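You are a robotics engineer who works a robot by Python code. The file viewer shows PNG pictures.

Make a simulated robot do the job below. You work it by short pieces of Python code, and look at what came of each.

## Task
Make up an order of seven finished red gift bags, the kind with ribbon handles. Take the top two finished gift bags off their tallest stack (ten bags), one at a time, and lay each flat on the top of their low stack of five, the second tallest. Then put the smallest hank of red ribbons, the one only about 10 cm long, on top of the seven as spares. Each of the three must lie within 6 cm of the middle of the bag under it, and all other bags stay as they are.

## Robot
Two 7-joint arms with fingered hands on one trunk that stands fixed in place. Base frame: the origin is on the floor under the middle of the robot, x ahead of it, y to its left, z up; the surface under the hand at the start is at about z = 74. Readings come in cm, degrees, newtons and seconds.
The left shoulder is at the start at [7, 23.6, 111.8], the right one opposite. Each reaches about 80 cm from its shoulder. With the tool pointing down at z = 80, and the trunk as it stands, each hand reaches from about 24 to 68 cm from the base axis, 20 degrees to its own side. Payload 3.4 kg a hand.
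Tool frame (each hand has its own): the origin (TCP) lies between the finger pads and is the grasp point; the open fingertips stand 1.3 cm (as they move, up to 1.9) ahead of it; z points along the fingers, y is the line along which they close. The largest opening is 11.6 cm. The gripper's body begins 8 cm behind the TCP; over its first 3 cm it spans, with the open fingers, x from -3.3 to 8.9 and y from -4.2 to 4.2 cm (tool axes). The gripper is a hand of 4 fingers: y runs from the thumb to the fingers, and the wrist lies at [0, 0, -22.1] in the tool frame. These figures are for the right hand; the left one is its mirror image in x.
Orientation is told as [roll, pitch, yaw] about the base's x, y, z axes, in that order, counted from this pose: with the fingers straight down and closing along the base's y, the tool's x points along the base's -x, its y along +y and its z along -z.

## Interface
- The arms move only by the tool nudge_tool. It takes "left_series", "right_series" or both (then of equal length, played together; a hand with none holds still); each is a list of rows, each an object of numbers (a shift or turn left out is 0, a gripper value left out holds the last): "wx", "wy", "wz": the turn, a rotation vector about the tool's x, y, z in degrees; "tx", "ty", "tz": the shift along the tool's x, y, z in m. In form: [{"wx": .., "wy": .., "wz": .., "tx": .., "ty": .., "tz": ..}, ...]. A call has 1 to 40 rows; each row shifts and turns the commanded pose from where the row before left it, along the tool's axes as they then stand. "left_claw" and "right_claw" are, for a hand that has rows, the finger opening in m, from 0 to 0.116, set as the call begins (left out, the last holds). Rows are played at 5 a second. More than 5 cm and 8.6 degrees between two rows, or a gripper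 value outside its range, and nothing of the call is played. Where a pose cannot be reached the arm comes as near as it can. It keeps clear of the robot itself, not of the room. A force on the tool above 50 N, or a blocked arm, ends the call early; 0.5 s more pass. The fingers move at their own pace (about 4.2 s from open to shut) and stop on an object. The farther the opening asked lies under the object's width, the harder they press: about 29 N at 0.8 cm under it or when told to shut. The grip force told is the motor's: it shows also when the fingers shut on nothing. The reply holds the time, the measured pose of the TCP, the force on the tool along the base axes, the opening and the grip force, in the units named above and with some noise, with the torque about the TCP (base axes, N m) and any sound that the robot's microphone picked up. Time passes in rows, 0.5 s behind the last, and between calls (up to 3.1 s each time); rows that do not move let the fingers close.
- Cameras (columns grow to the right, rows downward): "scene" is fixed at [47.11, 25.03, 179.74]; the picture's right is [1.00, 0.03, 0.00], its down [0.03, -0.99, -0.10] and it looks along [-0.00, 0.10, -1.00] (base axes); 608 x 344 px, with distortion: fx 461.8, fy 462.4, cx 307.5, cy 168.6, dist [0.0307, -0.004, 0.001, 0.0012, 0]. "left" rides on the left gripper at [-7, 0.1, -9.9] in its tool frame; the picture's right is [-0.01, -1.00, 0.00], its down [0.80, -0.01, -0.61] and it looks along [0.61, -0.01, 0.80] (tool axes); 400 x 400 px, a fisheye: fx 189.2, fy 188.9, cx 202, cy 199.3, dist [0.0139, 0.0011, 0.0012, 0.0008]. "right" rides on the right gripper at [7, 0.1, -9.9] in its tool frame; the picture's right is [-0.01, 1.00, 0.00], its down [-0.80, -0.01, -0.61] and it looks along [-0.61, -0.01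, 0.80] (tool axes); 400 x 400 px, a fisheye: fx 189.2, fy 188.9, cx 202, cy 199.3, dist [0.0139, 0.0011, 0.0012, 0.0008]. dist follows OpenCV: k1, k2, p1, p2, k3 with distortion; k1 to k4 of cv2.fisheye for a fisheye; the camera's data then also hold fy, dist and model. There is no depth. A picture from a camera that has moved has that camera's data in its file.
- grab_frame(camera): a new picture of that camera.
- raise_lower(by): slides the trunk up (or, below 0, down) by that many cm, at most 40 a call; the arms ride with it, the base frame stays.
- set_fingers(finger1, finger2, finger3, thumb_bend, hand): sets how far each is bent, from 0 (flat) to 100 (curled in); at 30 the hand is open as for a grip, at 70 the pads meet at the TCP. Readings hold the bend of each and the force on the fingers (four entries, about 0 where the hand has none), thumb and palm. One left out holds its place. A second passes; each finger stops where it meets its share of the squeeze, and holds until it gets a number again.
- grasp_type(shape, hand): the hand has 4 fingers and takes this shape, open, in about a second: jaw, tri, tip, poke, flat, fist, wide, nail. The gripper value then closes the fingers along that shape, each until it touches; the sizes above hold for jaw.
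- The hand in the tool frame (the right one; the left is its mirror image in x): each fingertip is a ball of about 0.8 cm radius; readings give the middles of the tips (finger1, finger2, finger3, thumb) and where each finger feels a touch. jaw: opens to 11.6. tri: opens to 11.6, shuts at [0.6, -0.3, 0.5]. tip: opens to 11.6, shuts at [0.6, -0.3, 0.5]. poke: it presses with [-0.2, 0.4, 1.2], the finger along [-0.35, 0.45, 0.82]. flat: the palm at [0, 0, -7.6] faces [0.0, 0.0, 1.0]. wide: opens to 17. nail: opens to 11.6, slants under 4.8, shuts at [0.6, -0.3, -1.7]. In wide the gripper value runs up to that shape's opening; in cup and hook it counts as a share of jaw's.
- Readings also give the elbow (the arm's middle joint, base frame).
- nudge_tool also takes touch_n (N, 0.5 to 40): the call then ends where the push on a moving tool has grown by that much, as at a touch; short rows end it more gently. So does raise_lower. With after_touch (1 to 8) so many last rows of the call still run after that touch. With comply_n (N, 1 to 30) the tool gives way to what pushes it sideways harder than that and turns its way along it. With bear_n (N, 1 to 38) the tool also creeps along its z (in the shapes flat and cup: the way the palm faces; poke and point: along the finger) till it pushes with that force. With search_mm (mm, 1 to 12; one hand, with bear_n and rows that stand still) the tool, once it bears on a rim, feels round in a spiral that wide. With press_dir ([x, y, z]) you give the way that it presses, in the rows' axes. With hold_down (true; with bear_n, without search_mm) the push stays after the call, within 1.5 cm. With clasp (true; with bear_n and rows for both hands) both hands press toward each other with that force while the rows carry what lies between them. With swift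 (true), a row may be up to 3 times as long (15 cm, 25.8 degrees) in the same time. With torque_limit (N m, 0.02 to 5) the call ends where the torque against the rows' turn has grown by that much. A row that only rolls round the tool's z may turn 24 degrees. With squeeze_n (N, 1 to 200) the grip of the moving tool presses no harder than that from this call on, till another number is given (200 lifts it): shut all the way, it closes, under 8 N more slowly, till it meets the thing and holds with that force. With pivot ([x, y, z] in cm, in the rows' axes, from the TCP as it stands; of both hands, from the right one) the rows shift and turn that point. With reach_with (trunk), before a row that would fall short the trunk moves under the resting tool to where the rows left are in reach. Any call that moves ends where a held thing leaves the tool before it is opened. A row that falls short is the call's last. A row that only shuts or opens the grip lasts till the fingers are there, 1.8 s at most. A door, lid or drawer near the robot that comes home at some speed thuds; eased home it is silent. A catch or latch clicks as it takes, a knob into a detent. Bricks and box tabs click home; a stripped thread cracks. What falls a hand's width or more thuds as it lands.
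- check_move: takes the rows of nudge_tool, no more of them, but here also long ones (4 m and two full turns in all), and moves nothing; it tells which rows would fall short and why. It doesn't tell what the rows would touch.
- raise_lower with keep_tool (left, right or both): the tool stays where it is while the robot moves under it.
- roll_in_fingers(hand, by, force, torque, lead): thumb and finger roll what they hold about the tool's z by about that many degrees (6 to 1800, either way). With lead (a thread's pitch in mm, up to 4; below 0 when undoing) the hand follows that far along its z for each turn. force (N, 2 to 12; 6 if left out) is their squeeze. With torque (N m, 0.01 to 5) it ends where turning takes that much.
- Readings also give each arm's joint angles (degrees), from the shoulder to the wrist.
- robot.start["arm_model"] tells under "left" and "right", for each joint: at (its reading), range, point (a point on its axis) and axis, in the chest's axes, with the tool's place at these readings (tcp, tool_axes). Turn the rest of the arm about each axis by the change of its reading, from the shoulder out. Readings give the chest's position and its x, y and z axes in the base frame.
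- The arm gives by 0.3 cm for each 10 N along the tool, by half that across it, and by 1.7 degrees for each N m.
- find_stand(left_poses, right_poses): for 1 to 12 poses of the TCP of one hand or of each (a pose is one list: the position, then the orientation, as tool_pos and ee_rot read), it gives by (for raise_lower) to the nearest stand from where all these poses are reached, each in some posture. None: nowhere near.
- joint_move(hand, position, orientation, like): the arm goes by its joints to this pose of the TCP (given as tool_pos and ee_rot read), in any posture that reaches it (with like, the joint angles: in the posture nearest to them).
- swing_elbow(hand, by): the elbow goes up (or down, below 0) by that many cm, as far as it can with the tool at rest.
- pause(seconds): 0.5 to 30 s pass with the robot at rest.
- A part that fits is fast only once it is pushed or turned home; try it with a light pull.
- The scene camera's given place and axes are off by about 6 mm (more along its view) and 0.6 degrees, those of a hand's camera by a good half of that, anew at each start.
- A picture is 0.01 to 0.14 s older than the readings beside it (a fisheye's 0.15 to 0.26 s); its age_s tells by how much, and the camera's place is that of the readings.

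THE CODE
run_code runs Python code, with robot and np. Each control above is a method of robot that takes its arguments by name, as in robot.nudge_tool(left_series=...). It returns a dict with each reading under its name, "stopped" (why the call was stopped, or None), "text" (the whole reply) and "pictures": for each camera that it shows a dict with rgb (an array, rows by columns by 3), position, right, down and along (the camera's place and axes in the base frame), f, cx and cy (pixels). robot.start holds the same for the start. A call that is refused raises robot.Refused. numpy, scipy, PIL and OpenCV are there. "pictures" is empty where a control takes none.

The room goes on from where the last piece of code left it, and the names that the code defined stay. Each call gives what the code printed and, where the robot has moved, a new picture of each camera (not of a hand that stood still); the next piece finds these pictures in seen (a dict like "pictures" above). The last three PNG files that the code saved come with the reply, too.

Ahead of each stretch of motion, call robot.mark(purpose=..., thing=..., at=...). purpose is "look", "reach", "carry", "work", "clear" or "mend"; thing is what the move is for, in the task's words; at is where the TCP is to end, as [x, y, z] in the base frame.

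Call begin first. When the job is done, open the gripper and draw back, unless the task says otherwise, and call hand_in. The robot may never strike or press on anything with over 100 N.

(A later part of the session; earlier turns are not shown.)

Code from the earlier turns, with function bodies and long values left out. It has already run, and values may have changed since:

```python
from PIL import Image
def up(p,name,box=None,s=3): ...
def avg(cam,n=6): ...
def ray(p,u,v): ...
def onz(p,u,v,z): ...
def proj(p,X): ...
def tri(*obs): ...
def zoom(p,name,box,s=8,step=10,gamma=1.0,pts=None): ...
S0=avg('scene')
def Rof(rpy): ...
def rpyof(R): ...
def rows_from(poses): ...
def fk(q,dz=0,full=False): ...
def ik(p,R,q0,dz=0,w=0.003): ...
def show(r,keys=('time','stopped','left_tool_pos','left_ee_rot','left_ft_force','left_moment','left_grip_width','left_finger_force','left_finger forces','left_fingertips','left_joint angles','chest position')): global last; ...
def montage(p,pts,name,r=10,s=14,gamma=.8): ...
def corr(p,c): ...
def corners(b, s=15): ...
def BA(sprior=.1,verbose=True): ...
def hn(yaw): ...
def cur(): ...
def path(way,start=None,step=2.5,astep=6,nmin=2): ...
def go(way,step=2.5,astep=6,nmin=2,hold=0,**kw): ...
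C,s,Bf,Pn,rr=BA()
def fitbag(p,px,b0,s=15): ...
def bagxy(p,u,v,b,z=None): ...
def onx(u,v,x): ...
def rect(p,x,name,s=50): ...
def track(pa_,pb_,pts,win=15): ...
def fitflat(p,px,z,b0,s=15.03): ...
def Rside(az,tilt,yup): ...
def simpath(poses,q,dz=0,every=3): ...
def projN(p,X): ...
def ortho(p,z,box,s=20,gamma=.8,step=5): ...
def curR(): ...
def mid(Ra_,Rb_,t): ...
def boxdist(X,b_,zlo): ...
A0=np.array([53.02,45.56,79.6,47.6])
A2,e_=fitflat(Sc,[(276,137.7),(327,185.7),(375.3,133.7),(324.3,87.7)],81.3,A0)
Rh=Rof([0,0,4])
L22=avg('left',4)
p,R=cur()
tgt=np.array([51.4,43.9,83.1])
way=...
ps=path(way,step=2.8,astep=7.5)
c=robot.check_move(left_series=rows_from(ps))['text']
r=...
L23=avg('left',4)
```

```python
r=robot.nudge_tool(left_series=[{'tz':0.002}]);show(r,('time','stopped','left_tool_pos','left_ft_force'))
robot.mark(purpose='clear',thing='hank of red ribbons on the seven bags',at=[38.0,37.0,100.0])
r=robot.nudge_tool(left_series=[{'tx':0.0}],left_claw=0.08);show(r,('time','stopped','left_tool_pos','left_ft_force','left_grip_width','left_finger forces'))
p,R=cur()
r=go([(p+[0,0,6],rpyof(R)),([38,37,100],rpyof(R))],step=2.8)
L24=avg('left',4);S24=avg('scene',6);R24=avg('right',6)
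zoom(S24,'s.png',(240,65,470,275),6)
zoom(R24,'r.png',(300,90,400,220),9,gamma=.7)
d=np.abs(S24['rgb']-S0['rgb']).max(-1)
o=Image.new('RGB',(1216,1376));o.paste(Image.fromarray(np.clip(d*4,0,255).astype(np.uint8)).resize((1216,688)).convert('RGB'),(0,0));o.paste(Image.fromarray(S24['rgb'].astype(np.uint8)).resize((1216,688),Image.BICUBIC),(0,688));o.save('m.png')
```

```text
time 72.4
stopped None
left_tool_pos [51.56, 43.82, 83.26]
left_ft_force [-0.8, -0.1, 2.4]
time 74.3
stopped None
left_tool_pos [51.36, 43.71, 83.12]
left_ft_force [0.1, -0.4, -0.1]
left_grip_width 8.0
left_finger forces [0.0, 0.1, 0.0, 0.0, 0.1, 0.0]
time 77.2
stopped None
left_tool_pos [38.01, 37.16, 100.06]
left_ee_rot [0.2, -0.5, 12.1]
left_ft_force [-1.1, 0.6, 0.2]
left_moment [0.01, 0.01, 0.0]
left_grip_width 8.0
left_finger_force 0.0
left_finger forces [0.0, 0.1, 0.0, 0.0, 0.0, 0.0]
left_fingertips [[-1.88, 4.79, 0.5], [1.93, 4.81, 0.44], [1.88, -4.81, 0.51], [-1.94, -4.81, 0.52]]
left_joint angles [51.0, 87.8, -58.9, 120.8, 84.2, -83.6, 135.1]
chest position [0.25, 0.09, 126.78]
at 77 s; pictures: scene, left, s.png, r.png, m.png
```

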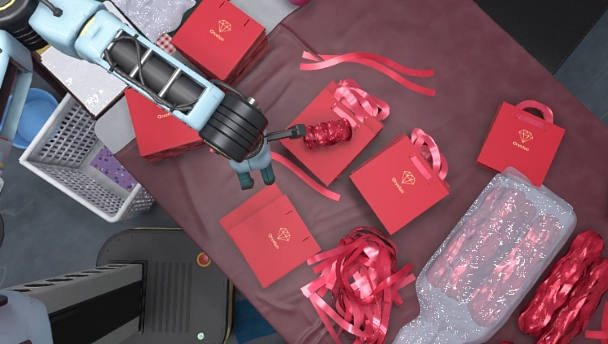

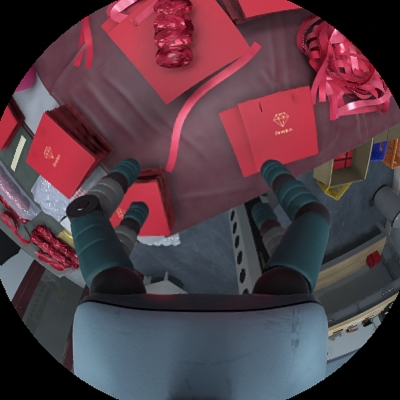

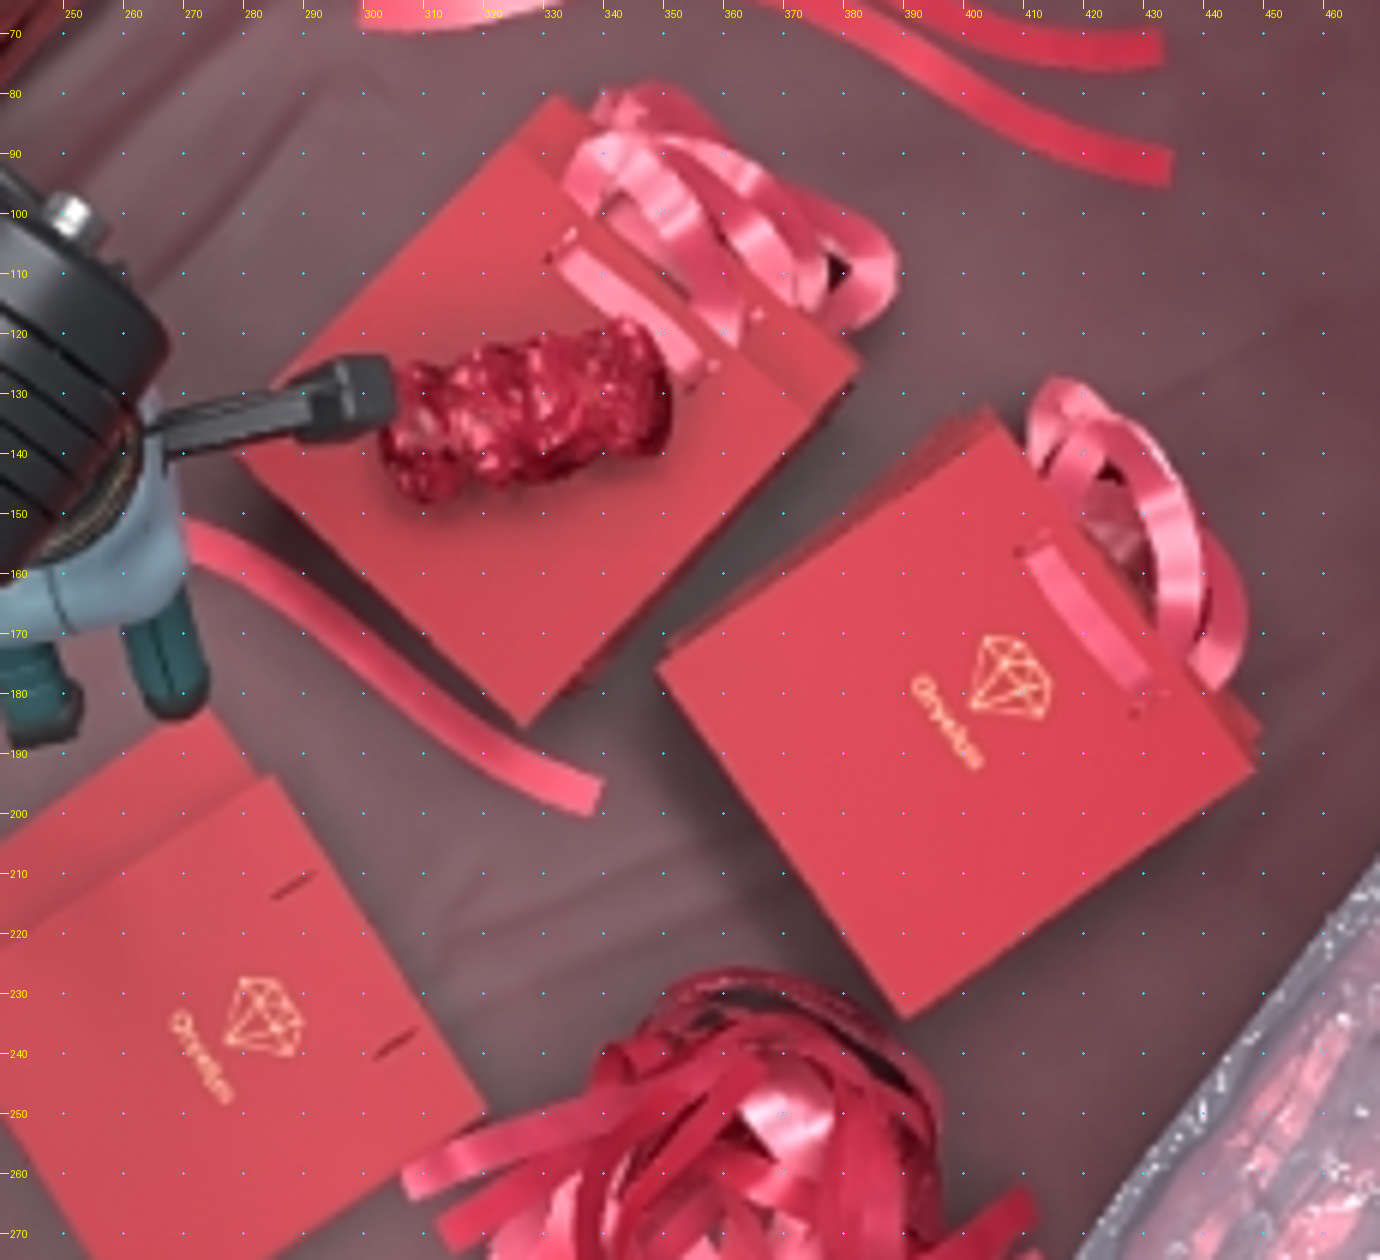

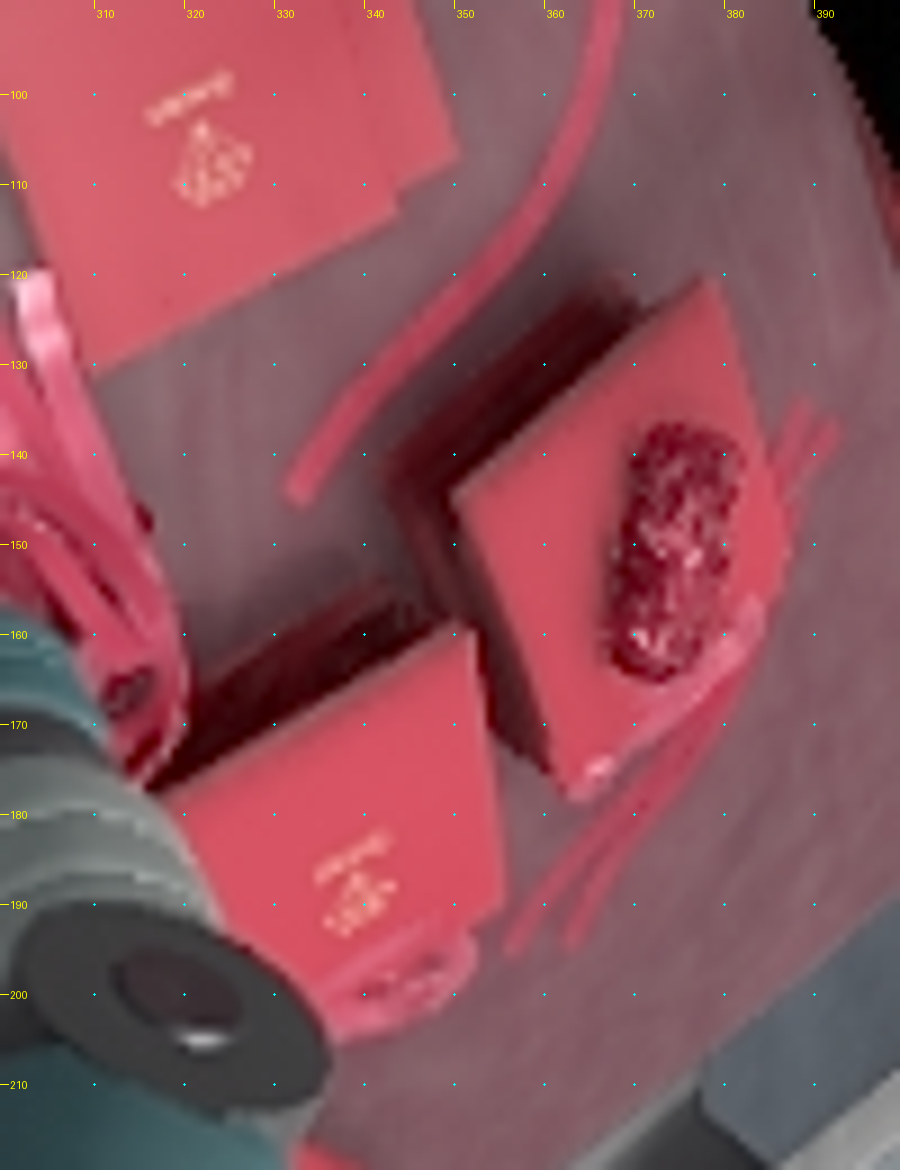

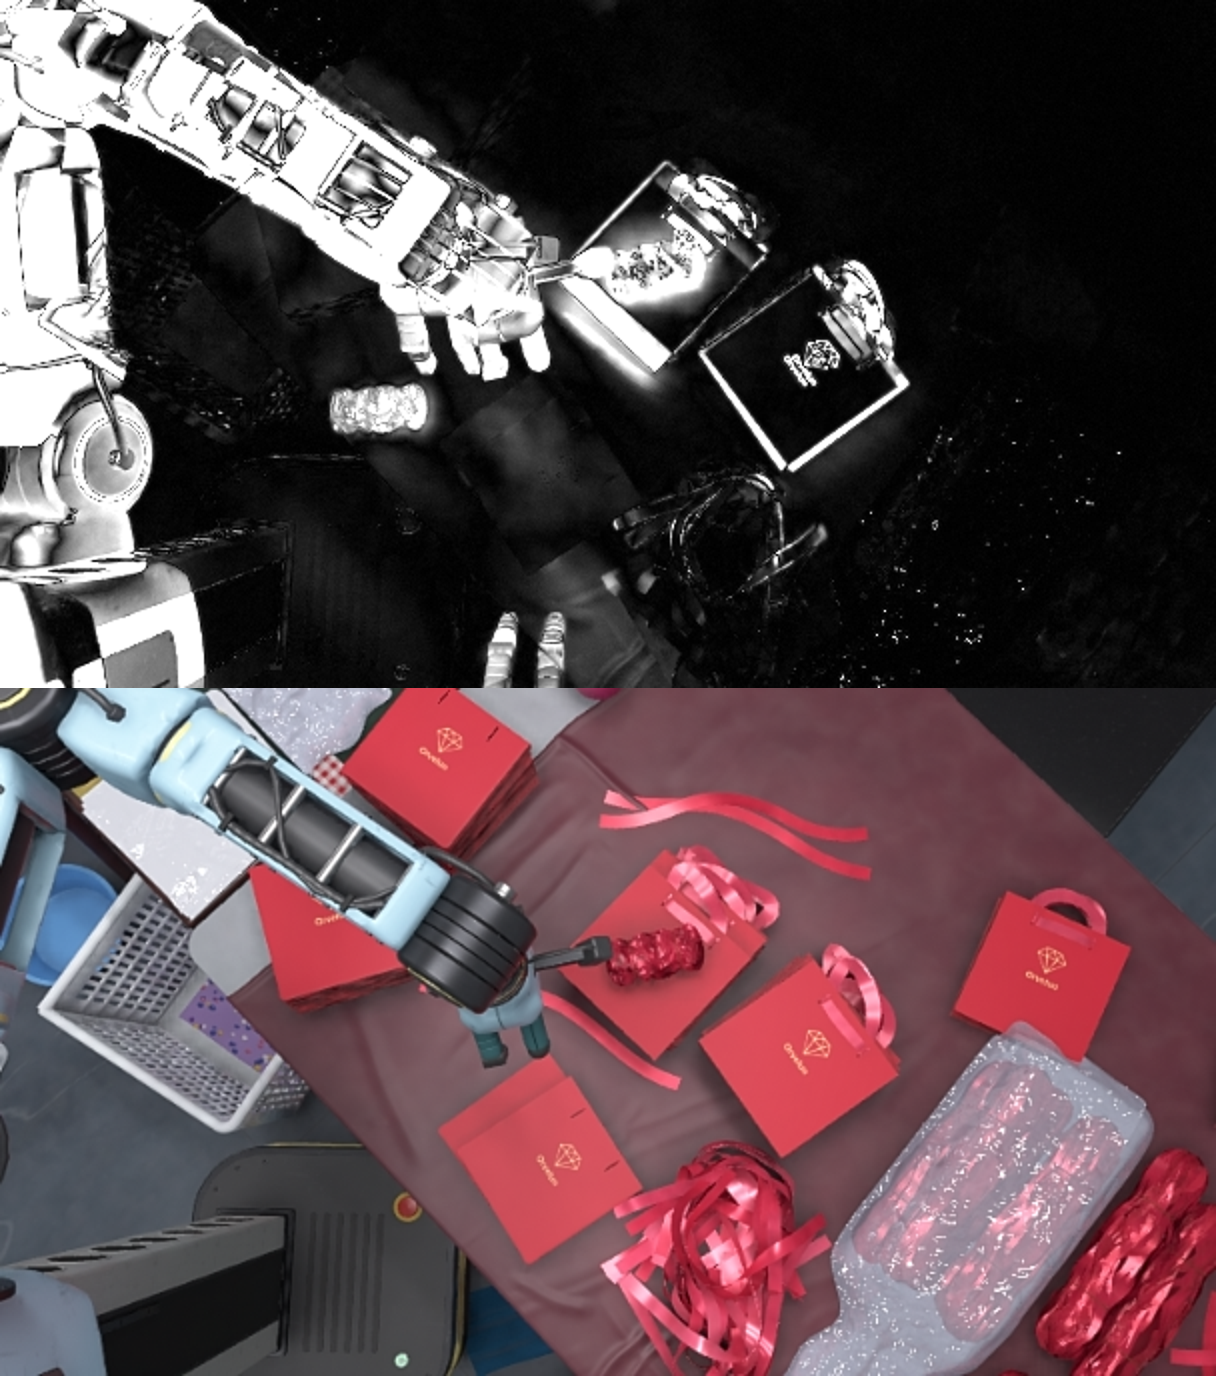

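```python
Sc=corr(S24,C['s'])
a2,_=fitflat(Sc,[None,(327,185.7),(375.3,133.7),(324.3,87.7)],81.3,A0)
a1,_=fitflat(Sc,[None,None,(383,125.7),(332.3,79.8)],80.35,A0)
hk=onz(Sc,327,133,82.8)
print('bag1-A',np.linalg.norm((a1-A0)[:2]).round(2),'bag2-bag1',np.linalg.norm((a2-a1)[:2]).round(2),'hank-bag2',np.linalg.norm(hk[:2]-a2[:2]).round(2))
```

```text
bag1-A 0.1 bag2-bag1 2.75 hank-bag2 0.39
at 77 s; pictures: none, as the robot has not moved
```

Request:
hand_in()

```text
Handed in.
```

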